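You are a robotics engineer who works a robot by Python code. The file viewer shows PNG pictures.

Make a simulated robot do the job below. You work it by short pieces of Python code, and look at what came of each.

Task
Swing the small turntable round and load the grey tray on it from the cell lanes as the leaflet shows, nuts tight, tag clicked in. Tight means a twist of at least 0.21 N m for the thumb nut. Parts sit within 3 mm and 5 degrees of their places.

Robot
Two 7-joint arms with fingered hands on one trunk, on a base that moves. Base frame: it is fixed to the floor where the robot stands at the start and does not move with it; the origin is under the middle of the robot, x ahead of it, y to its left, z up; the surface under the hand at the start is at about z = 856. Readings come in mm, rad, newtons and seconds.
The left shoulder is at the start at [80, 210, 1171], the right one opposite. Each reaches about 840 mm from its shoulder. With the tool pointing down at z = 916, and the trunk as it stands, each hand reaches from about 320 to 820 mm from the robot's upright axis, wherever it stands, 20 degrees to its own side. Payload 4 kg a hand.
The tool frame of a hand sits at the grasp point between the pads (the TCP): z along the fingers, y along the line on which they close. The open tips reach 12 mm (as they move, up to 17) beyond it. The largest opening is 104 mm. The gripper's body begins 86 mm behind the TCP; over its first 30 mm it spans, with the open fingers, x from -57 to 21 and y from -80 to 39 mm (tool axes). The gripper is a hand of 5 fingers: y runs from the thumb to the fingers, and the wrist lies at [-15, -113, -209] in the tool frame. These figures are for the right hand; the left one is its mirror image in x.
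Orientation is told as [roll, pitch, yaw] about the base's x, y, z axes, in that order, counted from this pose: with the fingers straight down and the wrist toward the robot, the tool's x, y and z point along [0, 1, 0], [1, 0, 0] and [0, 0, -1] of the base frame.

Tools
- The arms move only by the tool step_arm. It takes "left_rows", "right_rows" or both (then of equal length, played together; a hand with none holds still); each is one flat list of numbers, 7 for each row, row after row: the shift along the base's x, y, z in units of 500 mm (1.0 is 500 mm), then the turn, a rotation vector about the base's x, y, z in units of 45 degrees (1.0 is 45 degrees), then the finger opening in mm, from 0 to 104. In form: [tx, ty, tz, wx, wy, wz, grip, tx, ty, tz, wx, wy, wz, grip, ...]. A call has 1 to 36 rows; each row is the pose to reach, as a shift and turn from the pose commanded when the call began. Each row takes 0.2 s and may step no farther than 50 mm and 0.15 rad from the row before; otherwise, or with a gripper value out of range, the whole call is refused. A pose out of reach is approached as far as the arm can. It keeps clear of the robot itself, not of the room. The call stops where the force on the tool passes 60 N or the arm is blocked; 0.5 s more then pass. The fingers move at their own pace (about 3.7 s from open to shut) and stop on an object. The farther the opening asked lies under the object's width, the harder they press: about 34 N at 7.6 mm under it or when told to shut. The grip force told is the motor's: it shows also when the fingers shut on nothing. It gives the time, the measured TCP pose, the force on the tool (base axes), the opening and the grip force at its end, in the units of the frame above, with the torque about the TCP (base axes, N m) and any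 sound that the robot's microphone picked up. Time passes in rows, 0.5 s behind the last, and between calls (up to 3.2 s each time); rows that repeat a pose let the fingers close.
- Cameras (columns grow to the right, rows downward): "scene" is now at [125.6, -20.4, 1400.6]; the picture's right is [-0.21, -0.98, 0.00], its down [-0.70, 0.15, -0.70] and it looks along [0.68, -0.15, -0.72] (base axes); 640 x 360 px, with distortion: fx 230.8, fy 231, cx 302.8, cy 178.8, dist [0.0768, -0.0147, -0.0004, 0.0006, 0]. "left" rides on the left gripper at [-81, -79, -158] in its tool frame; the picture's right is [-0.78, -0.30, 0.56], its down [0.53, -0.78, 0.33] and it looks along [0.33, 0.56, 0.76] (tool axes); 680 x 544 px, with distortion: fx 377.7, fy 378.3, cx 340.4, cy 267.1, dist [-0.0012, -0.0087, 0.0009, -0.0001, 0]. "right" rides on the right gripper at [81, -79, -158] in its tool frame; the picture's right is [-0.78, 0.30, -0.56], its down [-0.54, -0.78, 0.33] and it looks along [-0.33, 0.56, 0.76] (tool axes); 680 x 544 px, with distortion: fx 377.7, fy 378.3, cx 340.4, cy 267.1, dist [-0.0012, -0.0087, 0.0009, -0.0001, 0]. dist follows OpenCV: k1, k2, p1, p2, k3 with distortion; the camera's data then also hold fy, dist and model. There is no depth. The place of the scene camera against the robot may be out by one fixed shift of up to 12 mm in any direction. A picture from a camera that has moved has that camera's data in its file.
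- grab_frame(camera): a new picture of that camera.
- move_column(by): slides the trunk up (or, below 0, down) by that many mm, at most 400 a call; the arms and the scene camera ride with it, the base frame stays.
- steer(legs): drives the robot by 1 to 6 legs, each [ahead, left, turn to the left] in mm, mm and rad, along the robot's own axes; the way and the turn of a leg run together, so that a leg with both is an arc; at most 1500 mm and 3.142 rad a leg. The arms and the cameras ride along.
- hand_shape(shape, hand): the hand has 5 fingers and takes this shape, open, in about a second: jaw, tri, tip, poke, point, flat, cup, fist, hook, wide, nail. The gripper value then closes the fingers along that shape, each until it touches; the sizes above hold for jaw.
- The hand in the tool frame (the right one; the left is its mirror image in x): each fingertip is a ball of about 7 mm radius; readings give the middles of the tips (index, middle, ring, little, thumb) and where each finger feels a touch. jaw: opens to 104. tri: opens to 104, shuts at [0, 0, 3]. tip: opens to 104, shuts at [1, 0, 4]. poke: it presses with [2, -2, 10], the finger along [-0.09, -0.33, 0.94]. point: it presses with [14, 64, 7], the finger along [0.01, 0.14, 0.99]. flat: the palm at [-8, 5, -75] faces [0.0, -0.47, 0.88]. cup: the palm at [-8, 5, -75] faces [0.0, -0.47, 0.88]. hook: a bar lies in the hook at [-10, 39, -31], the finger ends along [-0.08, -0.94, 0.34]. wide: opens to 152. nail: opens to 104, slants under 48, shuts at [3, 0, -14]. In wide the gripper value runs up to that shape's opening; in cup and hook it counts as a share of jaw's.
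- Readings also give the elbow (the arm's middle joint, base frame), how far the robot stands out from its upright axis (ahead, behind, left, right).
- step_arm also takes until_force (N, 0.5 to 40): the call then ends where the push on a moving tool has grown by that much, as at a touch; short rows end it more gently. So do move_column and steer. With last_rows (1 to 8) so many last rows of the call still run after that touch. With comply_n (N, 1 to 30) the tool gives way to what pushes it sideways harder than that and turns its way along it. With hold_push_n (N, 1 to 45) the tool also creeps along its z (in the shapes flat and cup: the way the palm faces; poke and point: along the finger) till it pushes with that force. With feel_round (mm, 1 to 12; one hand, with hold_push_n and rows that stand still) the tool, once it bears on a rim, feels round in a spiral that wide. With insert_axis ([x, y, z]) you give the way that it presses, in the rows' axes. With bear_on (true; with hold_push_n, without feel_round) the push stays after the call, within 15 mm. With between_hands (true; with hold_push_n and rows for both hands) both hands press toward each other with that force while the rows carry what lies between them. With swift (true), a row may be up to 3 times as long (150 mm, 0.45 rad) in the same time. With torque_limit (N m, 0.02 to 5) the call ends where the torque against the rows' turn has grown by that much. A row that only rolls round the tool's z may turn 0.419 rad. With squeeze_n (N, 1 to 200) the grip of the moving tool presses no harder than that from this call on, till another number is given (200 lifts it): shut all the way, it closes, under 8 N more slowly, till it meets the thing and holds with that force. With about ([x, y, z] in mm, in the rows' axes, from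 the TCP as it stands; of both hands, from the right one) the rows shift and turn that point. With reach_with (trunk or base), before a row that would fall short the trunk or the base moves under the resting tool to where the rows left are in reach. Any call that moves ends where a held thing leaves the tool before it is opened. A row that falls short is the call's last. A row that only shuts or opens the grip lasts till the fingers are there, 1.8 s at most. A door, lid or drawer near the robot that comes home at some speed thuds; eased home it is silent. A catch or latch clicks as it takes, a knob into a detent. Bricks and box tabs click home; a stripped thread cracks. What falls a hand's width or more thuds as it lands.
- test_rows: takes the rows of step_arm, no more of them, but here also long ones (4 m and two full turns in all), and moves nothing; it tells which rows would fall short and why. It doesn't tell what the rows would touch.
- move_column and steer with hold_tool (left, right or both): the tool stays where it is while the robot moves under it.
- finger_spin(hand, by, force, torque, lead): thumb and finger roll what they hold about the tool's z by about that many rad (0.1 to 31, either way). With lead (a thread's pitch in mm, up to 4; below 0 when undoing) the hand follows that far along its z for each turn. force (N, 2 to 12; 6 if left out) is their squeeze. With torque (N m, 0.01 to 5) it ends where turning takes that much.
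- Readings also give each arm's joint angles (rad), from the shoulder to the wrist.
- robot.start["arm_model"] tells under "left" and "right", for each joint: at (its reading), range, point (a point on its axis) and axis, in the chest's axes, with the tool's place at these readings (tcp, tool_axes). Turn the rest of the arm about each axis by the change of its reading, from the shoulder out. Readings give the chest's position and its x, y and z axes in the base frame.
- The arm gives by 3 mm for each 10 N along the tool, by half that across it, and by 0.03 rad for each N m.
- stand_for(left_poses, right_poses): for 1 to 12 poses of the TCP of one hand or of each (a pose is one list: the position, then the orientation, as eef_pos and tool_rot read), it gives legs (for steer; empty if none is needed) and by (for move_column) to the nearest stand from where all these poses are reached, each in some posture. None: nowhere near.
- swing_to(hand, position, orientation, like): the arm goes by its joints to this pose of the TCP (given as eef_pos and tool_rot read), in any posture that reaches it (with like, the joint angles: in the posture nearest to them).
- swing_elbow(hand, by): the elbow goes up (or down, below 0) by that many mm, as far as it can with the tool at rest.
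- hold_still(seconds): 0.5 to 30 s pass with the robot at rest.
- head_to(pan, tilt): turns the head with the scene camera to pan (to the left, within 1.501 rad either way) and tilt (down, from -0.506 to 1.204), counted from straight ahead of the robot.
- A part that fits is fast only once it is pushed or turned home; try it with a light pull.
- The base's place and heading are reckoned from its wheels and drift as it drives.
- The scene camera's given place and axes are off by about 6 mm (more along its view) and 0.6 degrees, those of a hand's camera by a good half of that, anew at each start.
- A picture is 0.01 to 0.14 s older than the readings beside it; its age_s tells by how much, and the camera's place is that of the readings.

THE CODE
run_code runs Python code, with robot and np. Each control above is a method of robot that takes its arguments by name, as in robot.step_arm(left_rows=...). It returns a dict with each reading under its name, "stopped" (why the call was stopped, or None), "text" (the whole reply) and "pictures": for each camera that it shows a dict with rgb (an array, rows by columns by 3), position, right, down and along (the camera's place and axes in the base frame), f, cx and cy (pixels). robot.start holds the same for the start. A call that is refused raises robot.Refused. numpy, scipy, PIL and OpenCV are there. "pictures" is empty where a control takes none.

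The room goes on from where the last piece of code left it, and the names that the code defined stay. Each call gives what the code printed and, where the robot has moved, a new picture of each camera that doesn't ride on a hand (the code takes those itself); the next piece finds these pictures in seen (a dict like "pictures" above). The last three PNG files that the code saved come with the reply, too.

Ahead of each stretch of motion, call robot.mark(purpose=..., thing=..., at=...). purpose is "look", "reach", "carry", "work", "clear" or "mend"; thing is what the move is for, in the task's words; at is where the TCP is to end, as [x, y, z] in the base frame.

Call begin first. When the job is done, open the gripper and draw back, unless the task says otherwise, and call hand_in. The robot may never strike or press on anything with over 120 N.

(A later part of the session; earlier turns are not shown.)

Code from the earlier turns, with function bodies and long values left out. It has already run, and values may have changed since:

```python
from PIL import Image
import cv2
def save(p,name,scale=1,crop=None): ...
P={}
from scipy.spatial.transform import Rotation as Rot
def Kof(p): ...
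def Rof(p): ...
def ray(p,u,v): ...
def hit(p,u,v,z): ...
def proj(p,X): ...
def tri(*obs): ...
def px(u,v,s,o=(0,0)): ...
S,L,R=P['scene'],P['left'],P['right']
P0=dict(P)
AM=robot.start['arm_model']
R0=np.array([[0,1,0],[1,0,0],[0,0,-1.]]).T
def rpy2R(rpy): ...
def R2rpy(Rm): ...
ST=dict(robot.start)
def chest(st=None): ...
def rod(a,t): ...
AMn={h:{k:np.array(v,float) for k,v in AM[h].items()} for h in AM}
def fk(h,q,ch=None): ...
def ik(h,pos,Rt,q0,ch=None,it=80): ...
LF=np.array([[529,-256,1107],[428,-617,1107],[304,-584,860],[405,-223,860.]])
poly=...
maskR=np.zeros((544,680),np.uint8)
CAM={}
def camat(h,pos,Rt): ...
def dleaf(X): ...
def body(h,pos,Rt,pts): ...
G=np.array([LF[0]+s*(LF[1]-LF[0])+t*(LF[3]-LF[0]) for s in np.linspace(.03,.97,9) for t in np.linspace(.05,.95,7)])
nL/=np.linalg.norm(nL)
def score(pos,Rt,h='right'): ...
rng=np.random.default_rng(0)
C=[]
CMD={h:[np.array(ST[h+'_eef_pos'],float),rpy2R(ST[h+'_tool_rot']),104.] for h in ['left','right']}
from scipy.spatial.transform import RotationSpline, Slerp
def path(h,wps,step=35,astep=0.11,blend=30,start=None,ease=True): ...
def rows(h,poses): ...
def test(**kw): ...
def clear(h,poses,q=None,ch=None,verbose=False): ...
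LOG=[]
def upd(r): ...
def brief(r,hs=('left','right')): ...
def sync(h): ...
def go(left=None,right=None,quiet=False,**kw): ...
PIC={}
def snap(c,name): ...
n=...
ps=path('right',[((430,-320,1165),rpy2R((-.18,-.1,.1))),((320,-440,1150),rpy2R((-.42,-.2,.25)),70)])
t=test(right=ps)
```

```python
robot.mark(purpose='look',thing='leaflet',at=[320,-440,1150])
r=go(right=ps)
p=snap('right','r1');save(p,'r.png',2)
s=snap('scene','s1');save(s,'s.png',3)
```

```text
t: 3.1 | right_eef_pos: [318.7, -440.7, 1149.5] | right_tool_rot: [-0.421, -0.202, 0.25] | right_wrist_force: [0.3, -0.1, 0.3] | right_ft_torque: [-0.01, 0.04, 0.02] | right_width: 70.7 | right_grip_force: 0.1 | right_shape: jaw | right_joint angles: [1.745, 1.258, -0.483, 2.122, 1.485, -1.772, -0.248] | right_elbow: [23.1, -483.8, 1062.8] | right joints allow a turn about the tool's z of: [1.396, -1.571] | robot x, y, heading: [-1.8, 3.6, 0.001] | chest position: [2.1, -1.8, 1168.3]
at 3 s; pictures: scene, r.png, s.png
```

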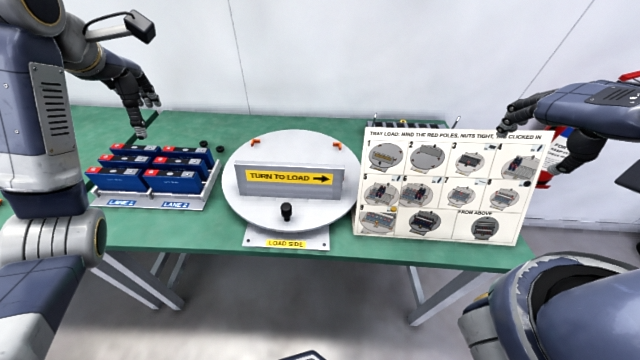

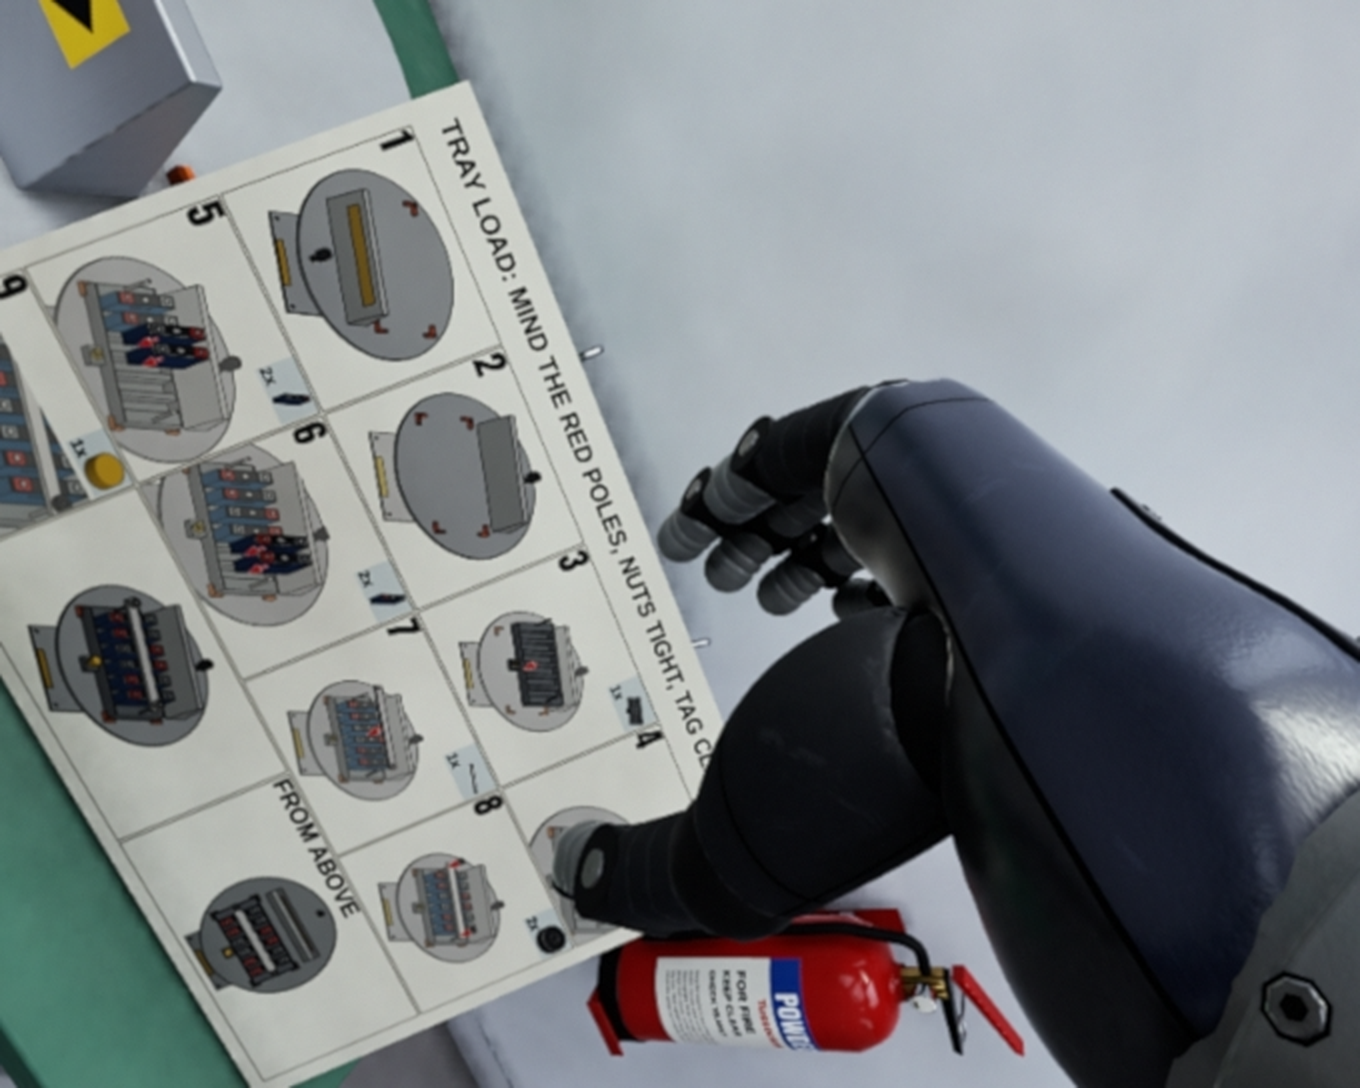

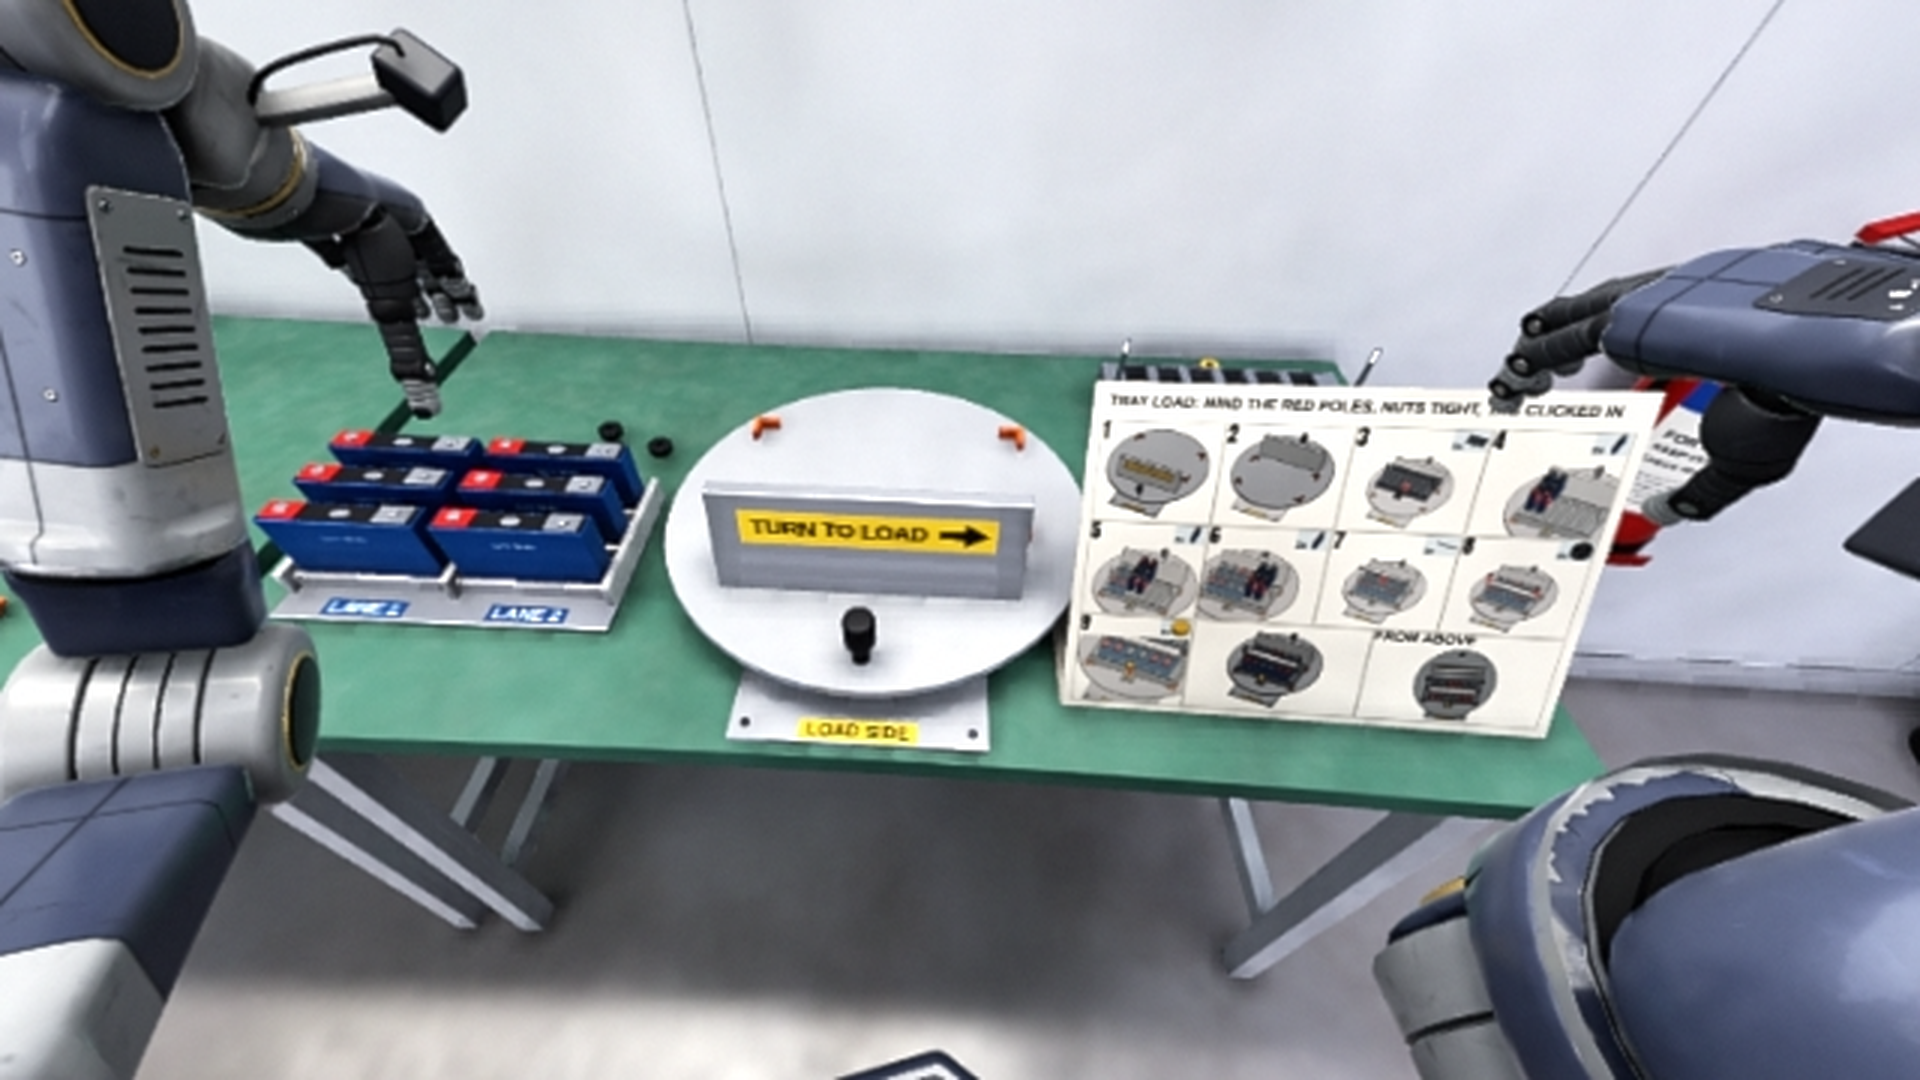

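```python
def snapavg(c,name,n=4):
    p=snap(c,name);acc=p['rgb'].astype(float)
    for i in range(n-1): acc+=robot.grab_frame(camera=c)['pictures'][c]['rgb']
    p['rgb']=np.clip(acc/n+.5,0,255).astype(np.uint8);return p
p=snapavg('right','r1',6)
def rect(p,O,ex,ey,w,h,s,gamma=1):
    uu,vv=np.meshgrid(np.arange(int(w*s))/s,np.arange(int(h*s))/s)
    X=np.array(O)+uu[...,None]*ex+vv[...,None]*ey
    c=(X-p['position'])@Rof(p);x=c[...,0]/c[...,2];y=c[...,1]/c[...,2];k1,k2,p1,p2,_=p['dist'];r2=x*x+y*y;f=1+k1*r2+k2*r2*r2
    u=(x*f+2*p1*x*y+p2*(r2+2*x*x))*p['f']+p['cx'];v=(y*f+p1*(r2+2*y*y)+2*p2*x*y)*p['fy']+p['cy']
    im=cv2.remap(p['rgb'],u.astype(np.float32),v.astype(np.float32),cv2.INTER_LANCZOS4)
    if gamma!=1: im=(255*(im/255.)**gamma).astype(np.uint8)
    return im
ex=(LF[1]-LF[0]);ex/=np.linalg.norm(ex);ey=LF[3]-LF[0];ey/=np.linalg.norm(ey)
Image.fromarray(rect(p,LF[0]-10*ex-10*ey,ex,ey,400,300,4)).save('a.png')
Image.fromarray(rect(p,LF[0]+0*ex+100*ey,ex,ey,200,175,8,.8)).save('b.png')
Image.fromarray(rect(p,LF[0]+180*ex+100*ey,ex,ey,200,175,8,.8)).save('c.png')
```

```text
at 3 s; pictures: a.png, b.png, c.png
```

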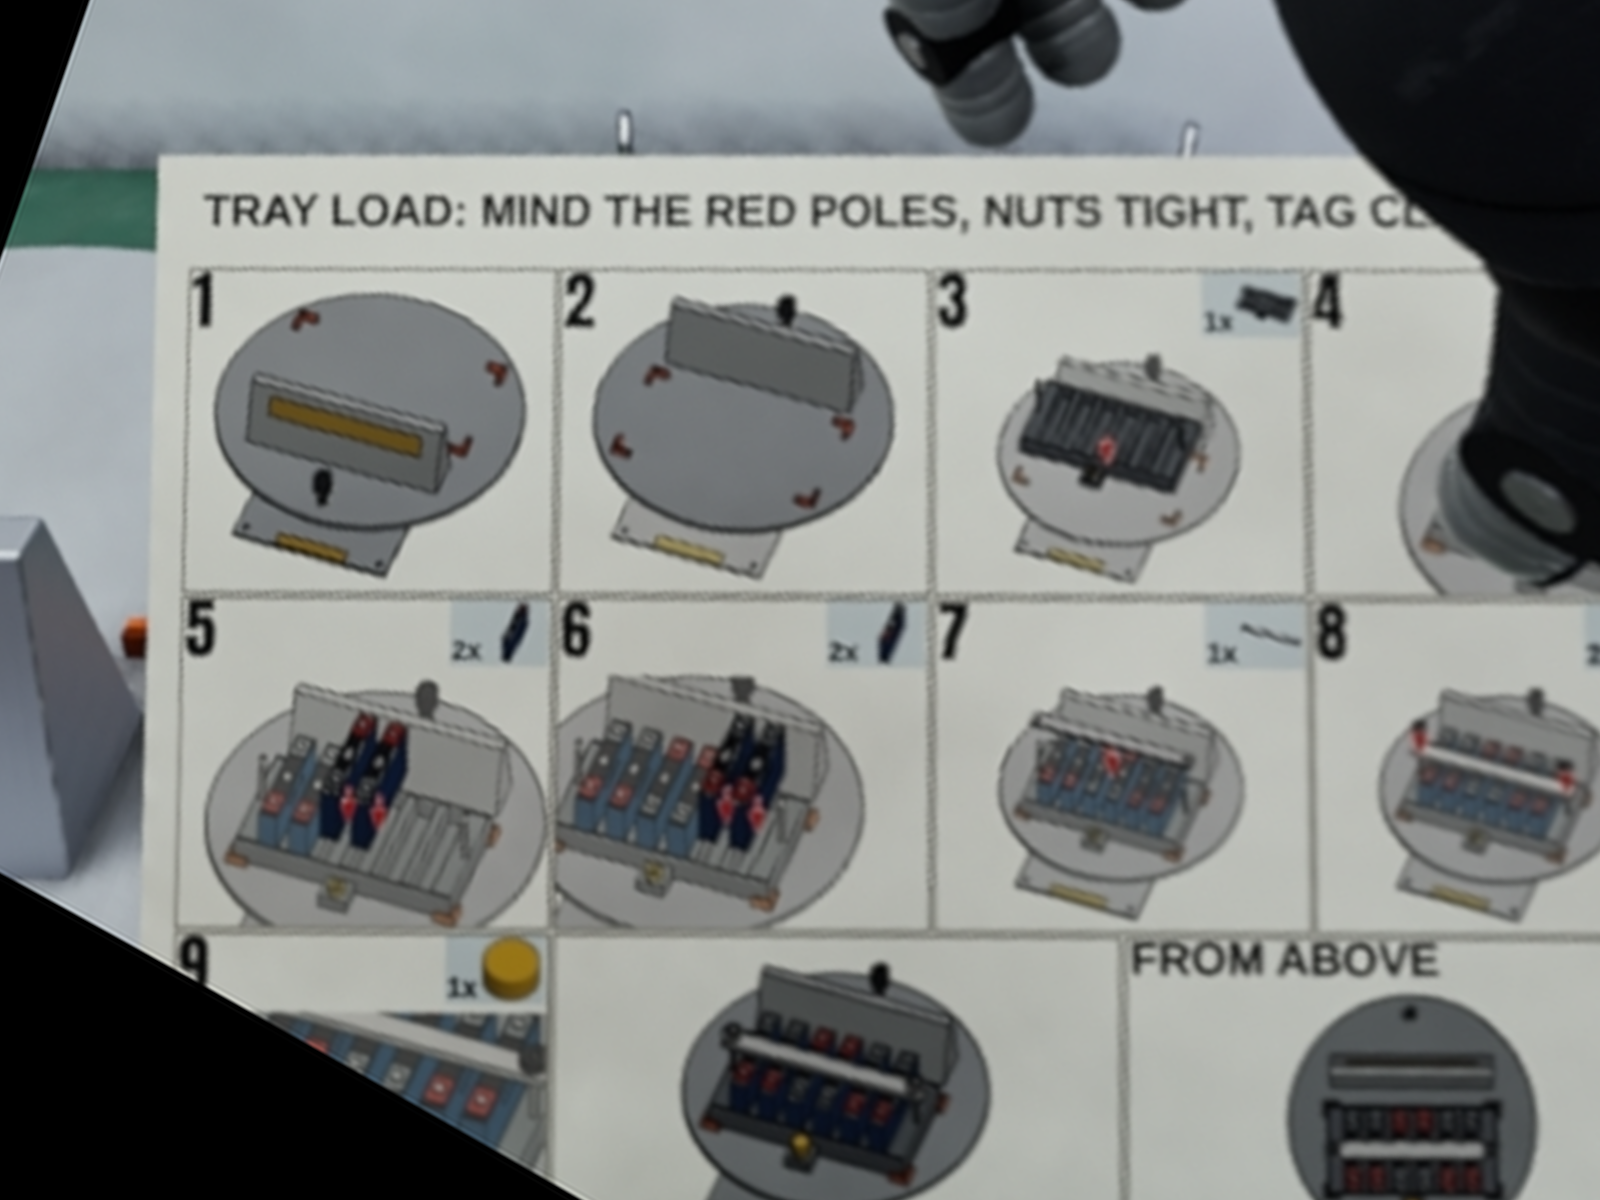

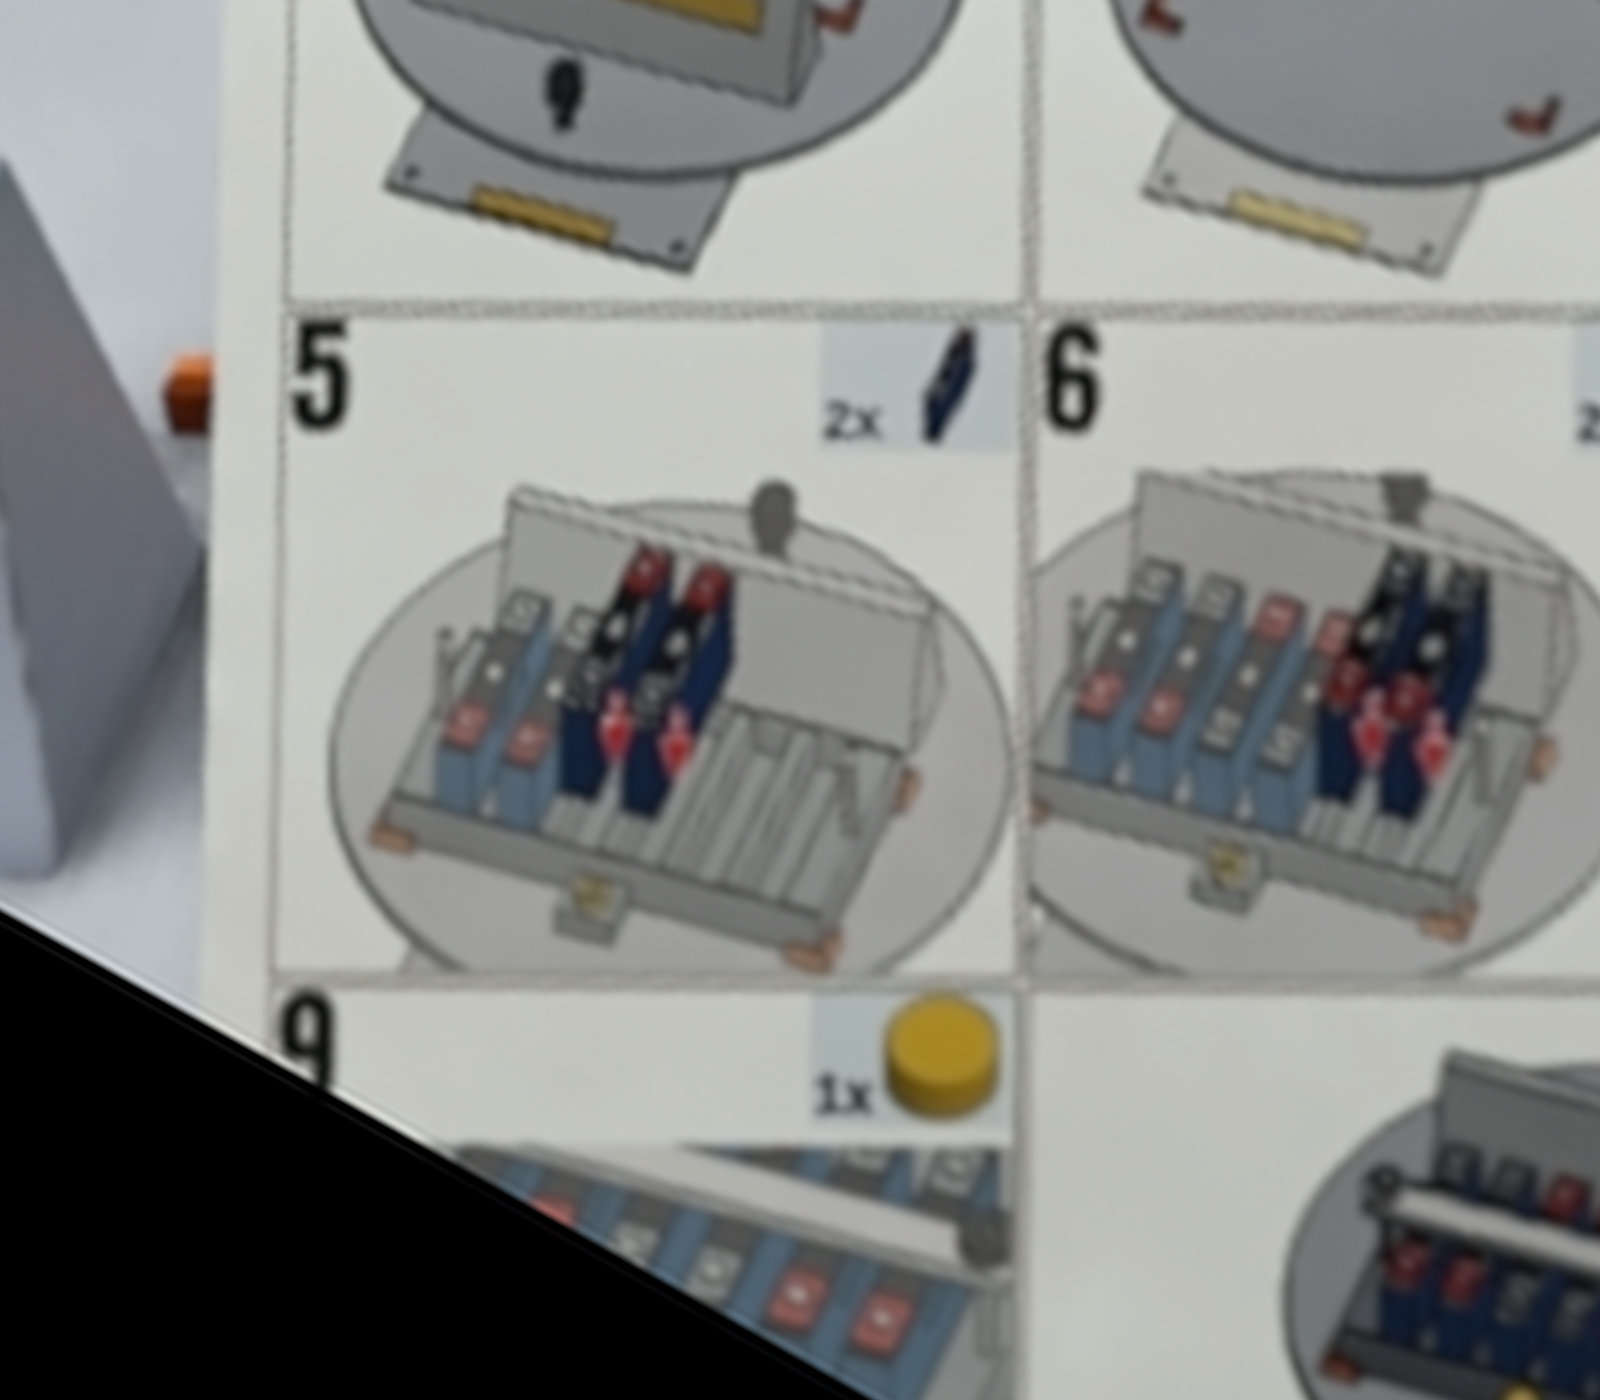

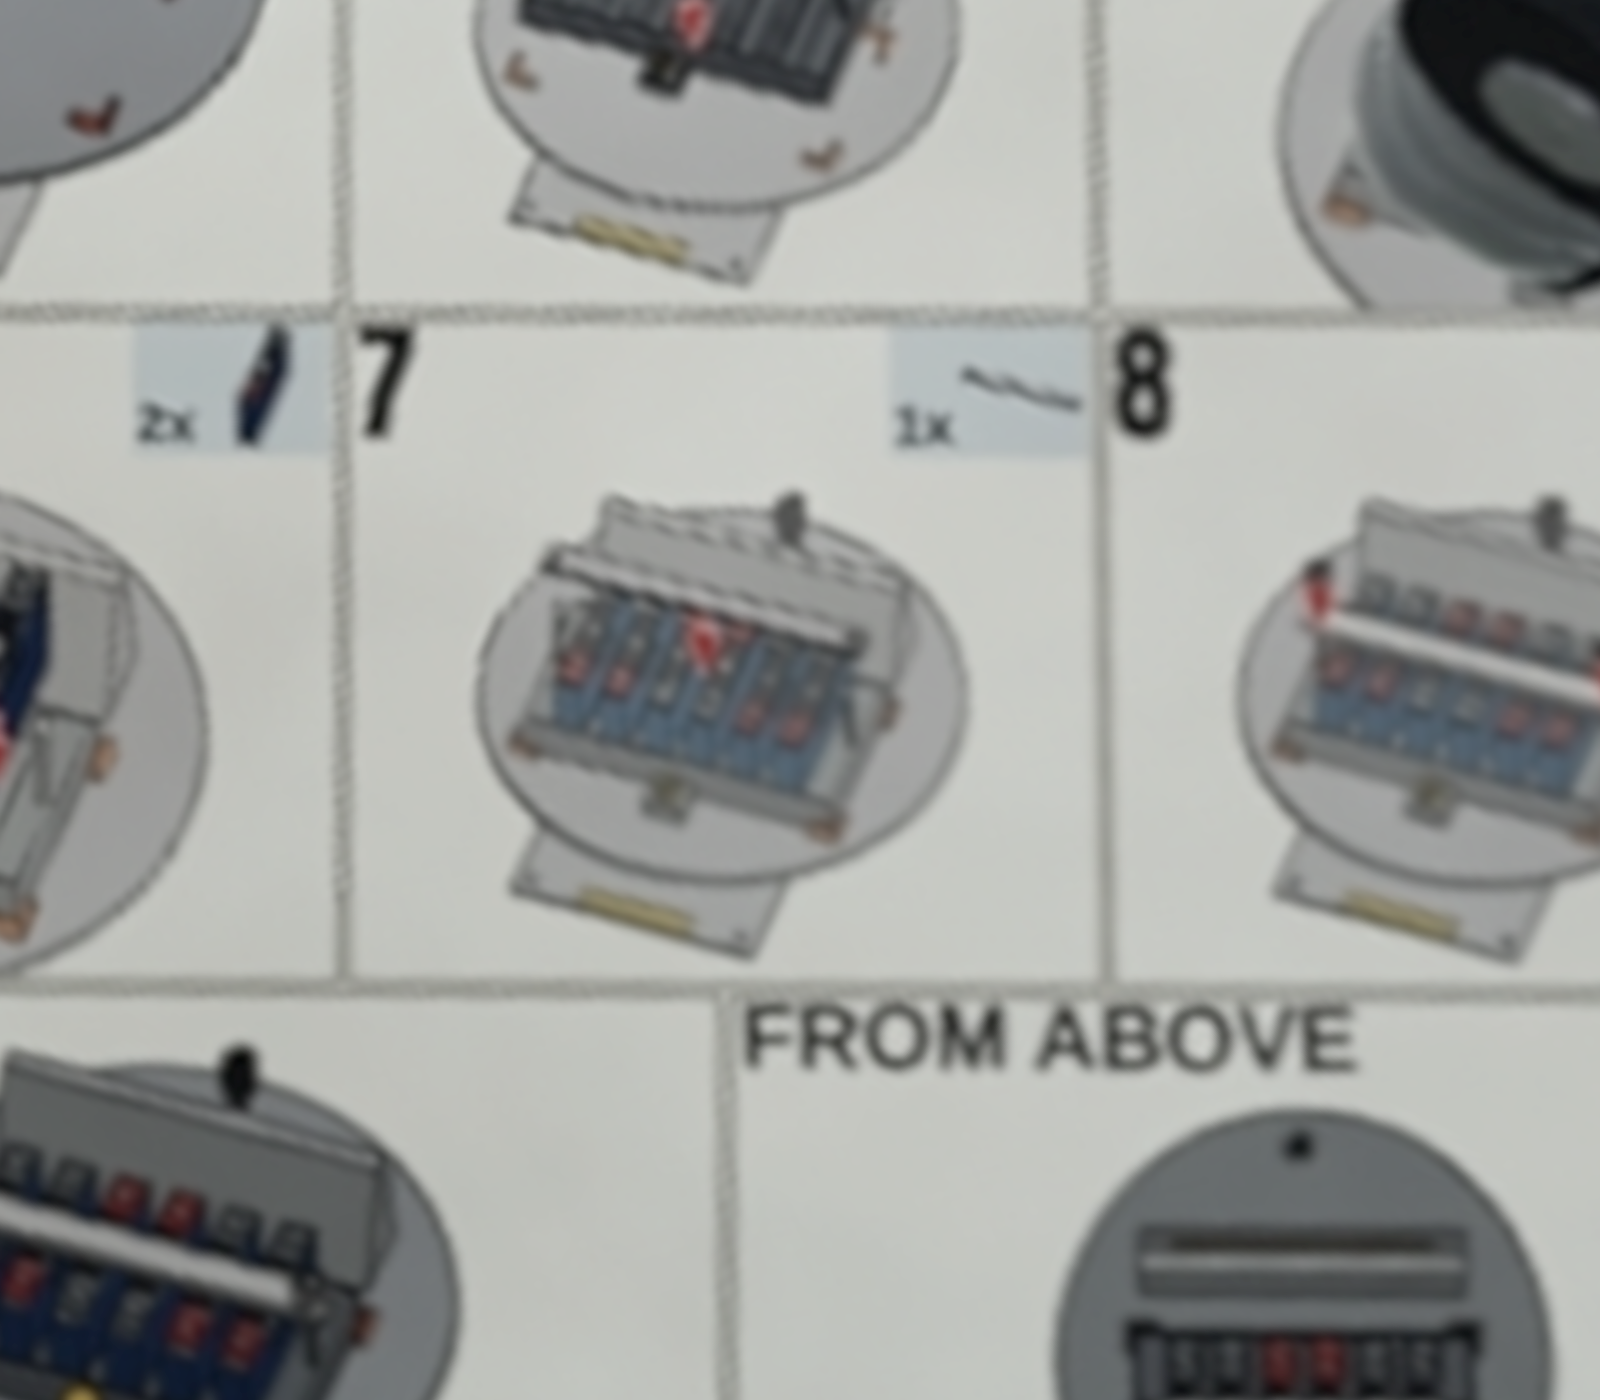

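```python
from scipy.optimize import least_squares
from PIL import ImageDraw
l=snapavg('left','l1',4); s=snapavg('scene','s1',6)
OBS={}
def ob(n,pic,u,v,s=1,o=(0,0)): OBS.setdefault(n,{})[pic]=px(u,v,s,o)
for n,d in {
 'lfTL':{'s0':(1098,381),'r0':(625,762),'r1':(468,80)},
 'lfBL':{'s0':(1062,705),'r0':(195,1058)},
 'oFL':{'s0':(757,420),'r0':(252,185),'l0':(1028,272)},
 'oFR':{'s0':(1023,430),'r0':(603,553)},
 'nut2':{'s0':(661,445),'r0':(94,72),'l0':(855,393)},
 'nut1':{'s0':(611,429),'l0':(765,400)},
 'wTRf':{'s0':(1034,508),'r0':(368,812),'r1':(195,81)},
 'wTRb':{'r0':(390,787),'r1':(221,87)},
 'wBRf':{'s0':(1022,598),'r0':(285,861),'r1':(20,188)},
 'wTLf':{'s0':(704,494),'l0':(1184,570)},
 'wBLf':{'s0':(720,586),'l0':(1213,678)},
 'laneFR':{'s0':(609,631),'l0':(992,777)},
 'c4r':{'s0':(453,518),'l0':(696,696)},'c4g':{'s0':(563,522),'l0':(857,658)},'c4m':{'s0':(510,521),'l0':(775,679)},
 'c5r':{'s0':(481,479),'l0':(689,611)},'c5g':{'s0':(586,483),'l0':(841,565)},'c5m':{'s0':(535,483),'l0':(764,591)},
 'c6r':{'s0':(506,446),'l0':(683,534)},'c6g':{'s0':(606,450),'l0':(826,482)},'c6m':{'s0':(557,449),'l0':(753,511)},
 }.items():
    for k,(u,v) in d.items(): ob(n,k,u,v,3 if k[0]=='s' else 2)
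def montage(items,name,half=10,z=8,cols=9,gamma=.8):
    W=2*half*z+z;im=Image.new('RGB',(cols*W,((len(items)-1)//cols+1)*W));dr=ImageDraw.Draw(im)
    for i,(n,k,(u,v)) in enumerate(items):
        uu,vv=np.meshgrid(u+(np.arange(W)-W/2+.5)/z,v+(np.arange(W)-W/2+.5)/z)
        c=cv2.remap(PIC[k]['rgb'],uu.astype(np.float32),vv.astype(np.float32),cv2.INTER_CUBIC);c=(255*(c/255.)**gamma).astype(np.uint8)
        x,y=(i%cols)*W,(i//cols)*W;im.paste(Image.fromarray(c),(x,y));dr.ellipse([x+W/2-2,y+W/2-2,x+W/2+2,y+W/2+2],fill=(255,0,255));dr.text((x+2,y+2),n+' '+k,fill=(255,255,0))
    im.save(name)
montage([(n,k,uv) for n in OBS for k,uv in OBS[n].items()],'a.png')
CAL={c:np.zeros(6) for c in ('scene','left','right')}
def cal(k,C=None,d=None):
    p=PIC[k] if isinstance(k,str) else k;e=(C or CAL)[p['cam']]
    if d is None: d=p.get('d',np.zeros(6))
    e=e+d;q=dict(p);M=Rof(p);U,_,Vt=np.linalg.svd(M);M=U@Vt;q['position']=p['position']+M@e[:3];M=M@Rot.from_rotvec(e[3:]/1000).as_matrix();q['right'],q['down'],q['along']=M.T;return q
def BA(extra=None,verbose=True,names=None,pn=(0.4,1.0)):
    global PT
    names=names or [n for n in OBS if len(OBS[n])>1];pics=sorted({k for n in names for k in OBS[n]})
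    X0=[tri(*[(cal(k),*uv) for k,uv in OBS[n].items()])[0] for n in names]
    x0=np.r_[CAL['scene'],CAL['left'],CAL['right'],np.zeros(6*len(pics)),np.ravel(X0)];o=18+6*len(pics)
    idx={k:([i for i,n in enumerate(names) if k in OBS[n]],np.array([OBS[n][k] for n in names if k in OBS[n]])) for k in pics}
    def f(x,rep=False):
        C={'scene':x[:6],'left':x[6:12],'right':x[12:18]};X=x[o:].reshape(-1,3);r=[x[:6]/[8,8,10,8,8,8],x[6:12]/[2.5,2.5,3.5,5,5,5],x[12:18]/[2.5,2.5,3.5,5,5,5]]
        for j,k in enumerate(pics):
            d=x[18+6*j:24+6*j];r.append(d/np.repeat(pn,3));e=proj(cal(k,C,d),X[idx[k][0]])-idx[k][1];r.append(e.ravel()/.5)
            if rep: print(k,'rms',np.sqrt((e**2).mean()).round(2),[(names[i],ee.round(1)) for i,ee in zip(idx[k][0],e) if np.abs(ee).max()>1.2])
        if extra: r.append(np.array(extra(dict(zip(names,X)),C)))
        return np.concatenate(r)
    s=least_squares(f,x0,loss='soft_l1',f_scale=2);x=s.x
    CAL.update(scene=x[:6],left=x[6:12],right=x[12:18])
    for j,k in enumerate(pics): PIC[k]['d']=x[18+6*j:24+6*j]
    PT=dict(zip(names,x[o:].reshape(-1,3)));f(x,True);print(CAL)
    if verbose:
        for n in PT: print(n,PT[n].round(1))
def ex1(X,C):
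    cz=[X[n][2] for n in X if n[0]=='c' and n[2] in 'rg'];return [(z-np.mean(cz))/.5 for z in cz]+[(X['nut1'][2]-X['nut2'][2])/.5,(X['oFL'][2]-X['oFR'][2])/.5,(X['wTRf'][2]-X['wTLf'][2])/.5,(X['wBRf'][2]-X['wBLf'][2])/.5,(X['laneFR'][2]-859)/6,(X['nut1'][2]-866)/6]
BA(ex1)
```

```text
l0 rms 0.17 []
r0 rms 0.34 []
r1 rms 0.44 []
s0 rms 0.32 [('wBRf', array([-0.2,  1.2]))]
{'scene': array([  1.267,  18.845, -10.265,  -8.408,   8.996,   6.326]), 'left': array([ 1.189, -2.176, -5.477,  5.045, -0.356,  1.856]), 'right': array([ 1.331, -0.988,  3.638,  2.573,  2.655,  9.915])}
lfTL [ 545.2 -278.1 1069.4]
lfBL [ 401.9 -234.7  812.3]
oFL [822.4   6.1 875.2]
oFR [ 732.6 -303.   875.2]
nut2 [860.5 133.2 828.8]
nut1 [906.1 195.2 828.9]
wTRf [ 511.7 -225.5  968.4]
wTRb [ 523.7 -229.1  968.5]
wBRf [ 490.6 -219.4  862.2]
wTLf [594.6  58.9 968.4]
wBLf [574.4  64.1 862.3]
laneFR [585.  184.4 815. ]
c4r [679.5 300.4 909.1]
c4g [650.5 201.1 909.2]
c4m [664.2 249.7 907.8]
c5r [731.9 285.3 909.2]
c5g [702.9 185.3 909.2]
c5m [715.1 233.8 909.4]
c6r [784.2 269.9 909.2]
c6g [755.3 170.  909.1]
c6m [767.8 219.1 909.1]
at 3 s; pictures: a.png
```

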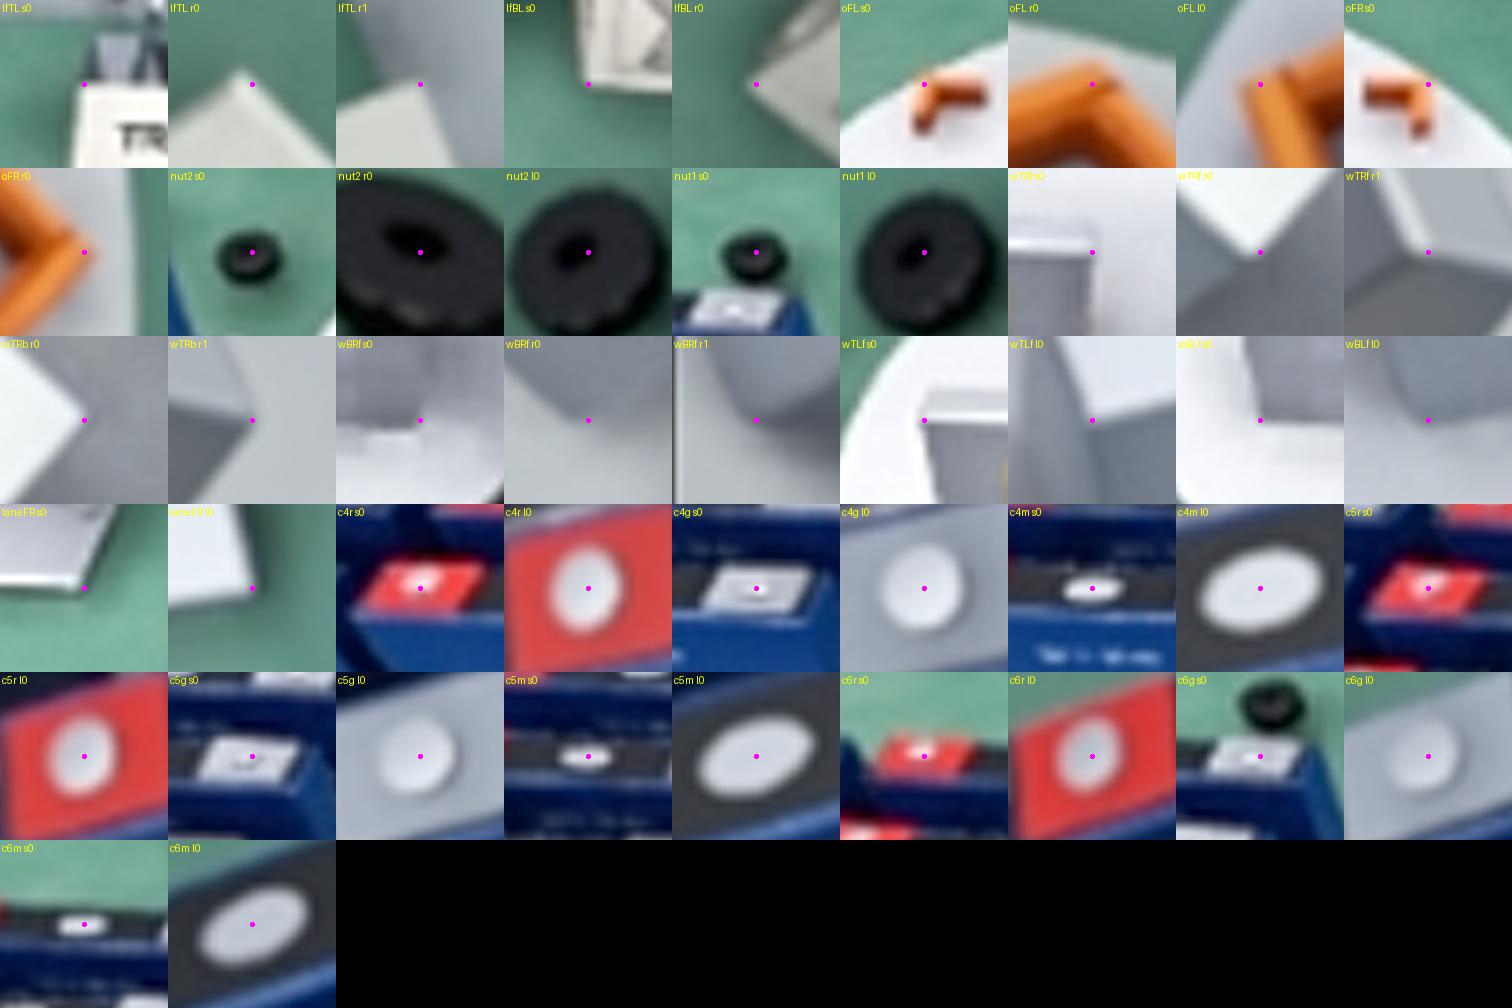

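```python
def adj(n,k,du,dv,z=8): u,v=OBS[n][k];OBS[n][k]=(u+du/z,v+dv/z)
adj('lfTL','r0',-10,-14);adj('lfTL','s0',-7,-2);adj('lfTL','r1',2,-3);adj('lfBL','s0',-3,3);adj('lfBL','r0',-5,0)
adj('nut2','r0',-5,-11);adj('nut2','l0',-14,0);adj('nut1','l0',-15,0);adj('nut2','s0',-3,0);adj('nut1','s0',-3,0)
adj('laneFR','s0',-8,-5);adj('laneFR','l0',0,6);adj('wTRf','r0',-3,5);adj('wTLf','l0',-2,3);adj('wBRf','s0',-2,6);adj('wTRb','r0',3,-4)
def ex1(X,C):
    cz=[X[n][2] for n in X if n[0]=='c' and n[2] in 'rg'];return [(z-np.mean(cz))/.5 for z in cz]+[(X['nut1'][2]-X['nut2'][2])/.5,(X['oFL'][2]-X['oFR'][2])/.5,(X['wTRf'][2]-X['wTLf'][2])/.5,(X['wBRf'][2]-X['wBLf'][2])/.5,(X['wBRf'][2]-856)/5]
BA(ex1)
def top(k,z,x0,x1,y0,y1,s,gamma=.85,grid=20,frame=None,marks=()):
    """top view; up = +x (of frame), left = +y. frame=(origin xy, yaw)"""
    o,a=frame or (np.zeros(2),0.);fx=np.array([np.cos(a),np.sin(a),0]);fy=np.array([-np.sin(a),np.cos(a),0])
    im=Image.fromarray(rect(cal(k),np.r_[o[:2],z]+x1*fx+y1*fy,-fy,-fx,y1-y0,x1-x0,s,gamma));dr=ImageDraw.Draw(im,'RGBA')
    if grid:
        for x in np.arange(np.ceil(x0/grid)*grid,x1,grid): dr.line([0,(x1-x)*s,im.width,(x1-x)*s],fill=(255,255,0,60));dr.text((1,(x1-x)*s),'%d'%x,fill=(255,0,255))
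        for y in np.arange(np.ceil(y0/grid)*grid,y1,grid): dr.line([(y1-y)*s,0,(y1-y)*s,im.height],fill=(255,255,0,60));dr.text(((y1-y)*s+1,1),'%d'%y,fill=(255,0,255))
    for m in marks:
        u,v=(y1-m[1])*s,(x1-m[0])*s;rr=(m[2]*s if len(m)>2 else 2);dr.ellipse([u-rr,v-rr,u+rr,v+rr],outline=(255,0,255))
    return im
def hcat(ims):
    o=Image.new('RGB',(sum(i.width for i in ims),max(i.height for i in ims)));x=0
    for i in ims:o.paste(i,(x,0));x+=i.width
    return o
def circ(Q):
    Q=np.array(Q)[:,:2];s=np.linalg.lstsq(np.c_[2*Q,np.ones(len(Q))],(Q**2).sum(1),rcond=None)[0];r=np.sqrt(s[2]+s[0]**2+s[1]**2);return s[:2],r,np.std(np.linalg.norm(Q-s[:2],axis=1))
def rim(k,c,r,z,angs):
    p=cal(k);out=[];im=p['rgb'].astype(np.float32)
    for a in np.radians(angs):
        rr=np.arange(r-20,r+20,.25);X=np.c_[c[0]+rr*np.cos(a),c[1]+rr*np.sin(a),rr*0+z];uv=proj(p,X).astype(np.float32)
        if uv.min()<2 or uv[:,0].max()>im.shape[1]-3 or uv[:,1].max()>im.shape[0]-3: continue
        v=cv2.remap(im,uv[:,:1].copy(),uv[:,1:].copy(),cv2.INTER_LINEAR)[:,0]
        if not(v[-1,1]>v[-1,0]+25 and v[0,0]>150 and (v[:,0]-v[:,2]).max()<25): continue
        th=(v[:20,0].mean()+v[-20:,0].mean())/2;i=np.argmax(v[:,0]<th);out.append(X[i])
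    return np.array(out)
for k in ('s0','l0','r0'):
    Q=rim(k,(645,-110),230,856,np.arange(-110,110,2));print(k,len(Q),circ(Q) if len(Q)>5 else None)
hcat([top(k,856,380,920,-380,160,1.2,grid=50) for k in ('s1','l0','r0')]).save('a.png')
save(PIC['s1'],'b.png',12,(260,190,320,250))
```

```text
l0 rms 0.11 []
r0 rms 0.26 []
r1 rms 0.35 []
s0 rms 0.23 []
{'scene': array([  2.698,  21.31 , -12.015, -10.635,   6.104,   0.876]), 'left': array([ 1.051, -0.514, -3.505,  0.055, -1.765,  1.615]), 'right': array([-0.736, -1.526,  5.983,  1.675,  2.406,  4.226])}
lfTL [ 547.9 -277.5 1064.4]
lfBL [ 401.3 -235.8  803.9]
oFL [825.3   8.8 866.9]
oFR [ 736.8 -304.1  866.9]
nut2 [867.3 140.5 816.5]
nut1 [914.6 204.  816.5]
wTRf [ 512.1 -225.8  963.7]
wTRb [ 525.2 -229.3  963.2]
wBRf [ 491.3 -220.   856.5]
wTLf [594.   61.7 963.6]
wBLf [573.6  66.8 856.5]
laneFR [582.9 188.7 809.8]
c4r [680.2 306.8 900.9]
c4g [651.1 205.8 901. ]
c4m [664.7 255.2 899.8]
c5r [733.4 291.6 901. ]
c5g [704.2 189.9 901. ]
c5m [716.5 239.3 901.1]
c6r [786.4 276.1 900.9]
c6g [757.3 174.6 900.9]
c6m [770.1 224.5 900.6]
s0 73 (array([ 650.398, -108.931]), np.float64(230.26584289343992), np.float64(0.4820829774985332))
l0 59 (array([ 648.121, -107.481]), np.float64(228.8590796971872), np.float64(0.13626614964781447))
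r0 72 (array([ 649.238, -109.198]), np.float64(230.1021899436361), np.float64(0.15706085341938542))
at 3 s; pictures: a.png, b.png
```

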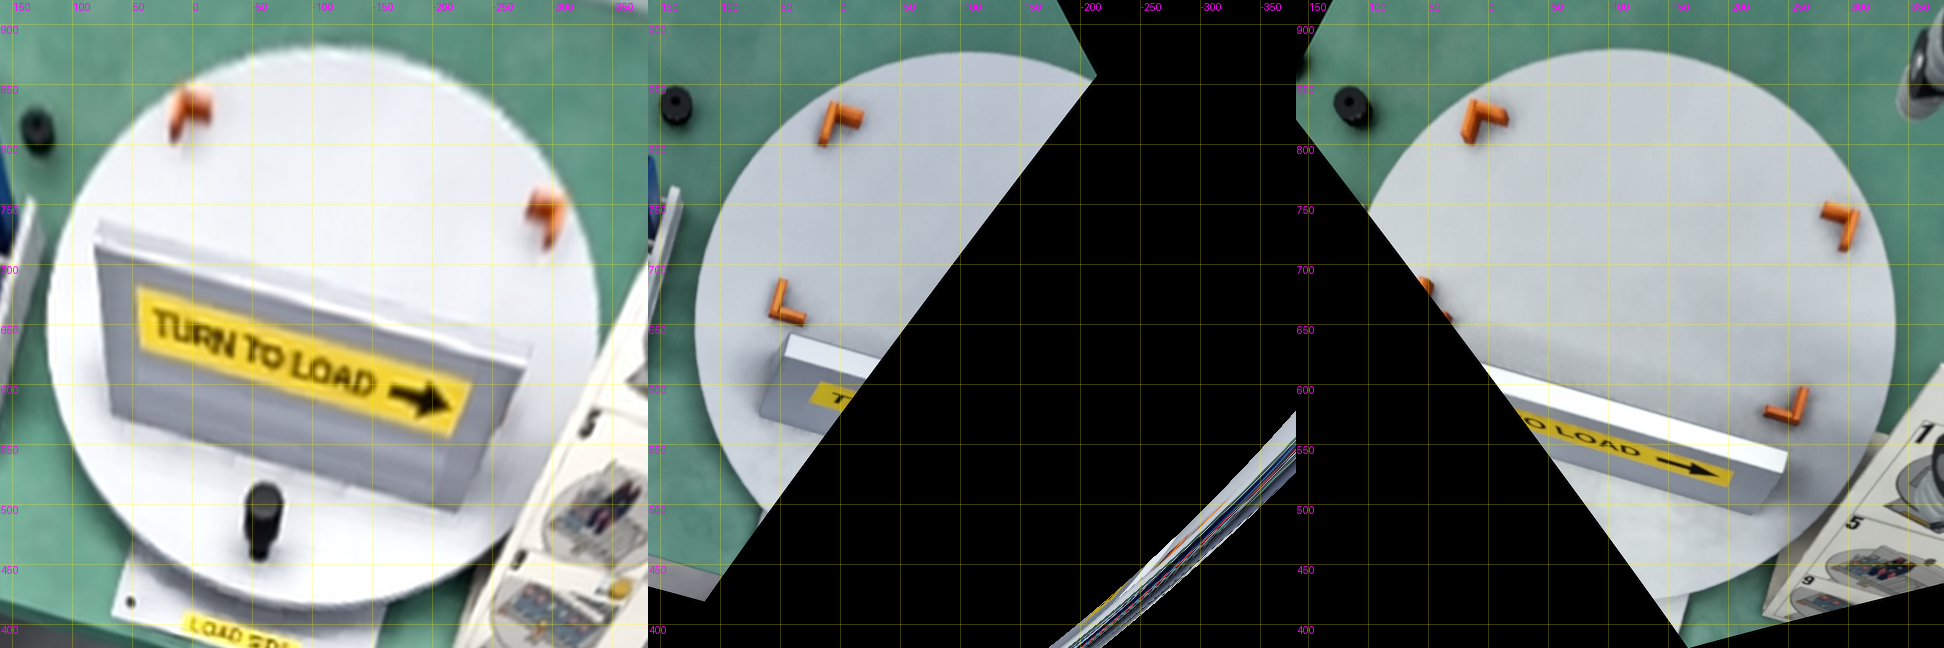

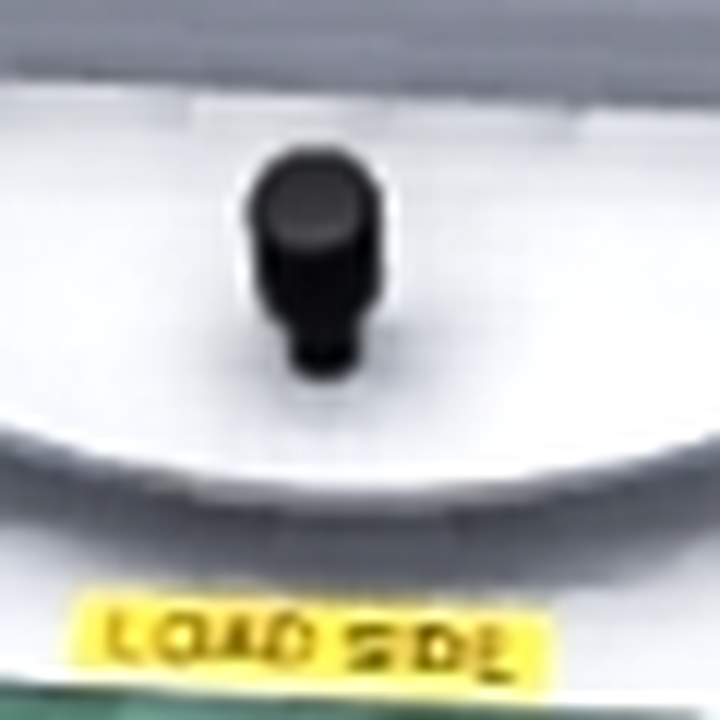

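```python
TF=[np.array([649.3,-109.,0]),-0.2775]
def Rz(a): return Rot.from_euler('z',a).as_matrix()
def T2B(X): return np.array(X,float)@Rz(TF[1]).T+TF[0]
def B2T(X): return (np.array(X,float)-TF[0])@Rz(TF[1])
def RT(yaw,roll=0,pitch=0): return Rz(TF[1])@rpy2R(np.radians([roll,pitch,yaw]))
s=cal('s1')
for n,(u,v,z) in dict(TL=(1095,380,1064),TR=(1665,393,1064),BR=(1549,738,806),BL=(1061,706,806),edgeL=(400,742,806),edgeR=(1500,806,806),rightend=(1602,762,806),farR=(1334,361,806),farL=(492,331,806),leftend=(268,570,806),stud1=(1127,342,930),stud2=(1377,350,930),sock=(1210,364,840)).items(): print(n,B2T(hit(s,*px(u,v,3),z)).round())
print('knob base',B2T(hit(s,*px(326,356,12,(260,190)),856)));print([B2T(hit(s,*px(314,205,12,(260,190)),z)) for z in (905,910,915,920)])
print('knob d',np.linalg.norm(hit(s,*px(248,215,12,(260,190)),908)-hit(s,*px(383,215,12,(260,190)),908)))
r0=cal('r0')
for n,(u,v,z) in dict(trayNL=(695,652,830),trayNR=(950,912,830),blk=(838,970,812),stud=(835,565,930),studb=(772,588,830),tend=(940,1000,806)).items(): print(n,B2T(hit(r0,*px(u,v,2),z)).round())
X,e=tri((s,*px(1127,341,3)),(cal('r1'),*px(601,350,2)));print(B2T(X),e)
X,e=tri((s,*px(1378,349,3)),(cal('r1'),*px(707,641,2)));print(B2T(X),e)
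print('thing below',[hit(s,*px(935,1052,3),z).round() for z in (300,806)])
print('robot',B2T([-1.8,3.6,0]));print({n:B2T(PT[n]).round(1) for n in PT});print(t.keys())
```

```text
TL [ -51. -190. 1064.]
TR [ -55. -611. 1064.]
BR [-205. -611.  806.]
BL [-206. -189.  806.]
edgeL [-272.  402.  806.]
edgeR [-271. -538.  806.]
rightend [-225. -641.  806.]
farR [ 404. -644.  806.]
farL [409. 642. 806.]
leftend [-84. 646. 806.]
stud1 [ 237. -291.  930.]
stud2 [ 228. -578.  930.]
sock [ 336. -441.  840.]
knob base [-198.128   -0.827  856.   ]
[array([-191.995,    0.175,  905.   ]), array([-195.687,   -0.477,  910.   ]), array([-199.378,   -1.129,  915.   ]), array([-203.07 ,   -1.781,  920.   ])]
knob d 29.135104480363808
trayNL [ 161. -276.  830.]
trayNR [ 168. -604.  830.]
blk [  65. -530.  812.]
stud [ 240. -292.  930.]
studb [ 267. -301.  830.]
tend [ 114. -647.  806.]
[ 265.726 -298.453  915.333] [0.664 0.664]
[ 254.465 -596.445  914.399] [0.932 0.932]
thing below [array([240., -86., 300.]), array([175., -55., 806.])]
robot [-657.038  -70.078    0.   ]
{'lfTL': array([ -51.4, -189.8, 1064.4]), 'lfBL': array([-203.8, -189.9,  803.9]), 'oFL': array([137. , 161.5, 866.9]), 'oFR': array([ 137.6, -163.7,  866.9]), 'nut2': array([141.3, 299.6, 816.5]), 'nut1': array([169.4, 373.7, 816.5]), 'wTRf': array([ -99.9, -149.9,  963.7]), 'wTRb': array([ -86.4, -149.7,  963.2]), 'wBRf': array([-121.6, -150.1,  856.5]), 'wTLf': array([-99.9, 149. , 963.6]), 'wBLf': array([-121. ,  148.3,  856.5]), 'laneFR': array([-145.4,  268.1,  809.8]), 'c4r': array([-84.2, 408.4, 900.9]), 'c4g': array([-84.5, 303.2, 901. ]), 'c4m': array([-84.9, 354.5, 899.8]), 'c5r': array([-28.8, 408.3, 901. ]), 'c5g': array([-29.1, 302.5, 901. ]), 'c5m': array([-30.8, 353.4, 901.1]), 'c6r': array([ 26.3, 407.9, 900.9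]), 'c6g': array([ 26.2, 302.3, 900.9]), 'c6m': array([ 24.8, 353.8, 900.6])}
dict_keys(['stopped', 'text', 'every row is in reach', 'right fingertips at the last pose, as now bent (base frame)', 'pictures'])
at 3 s; pictures: none, as the robot has not moved
```

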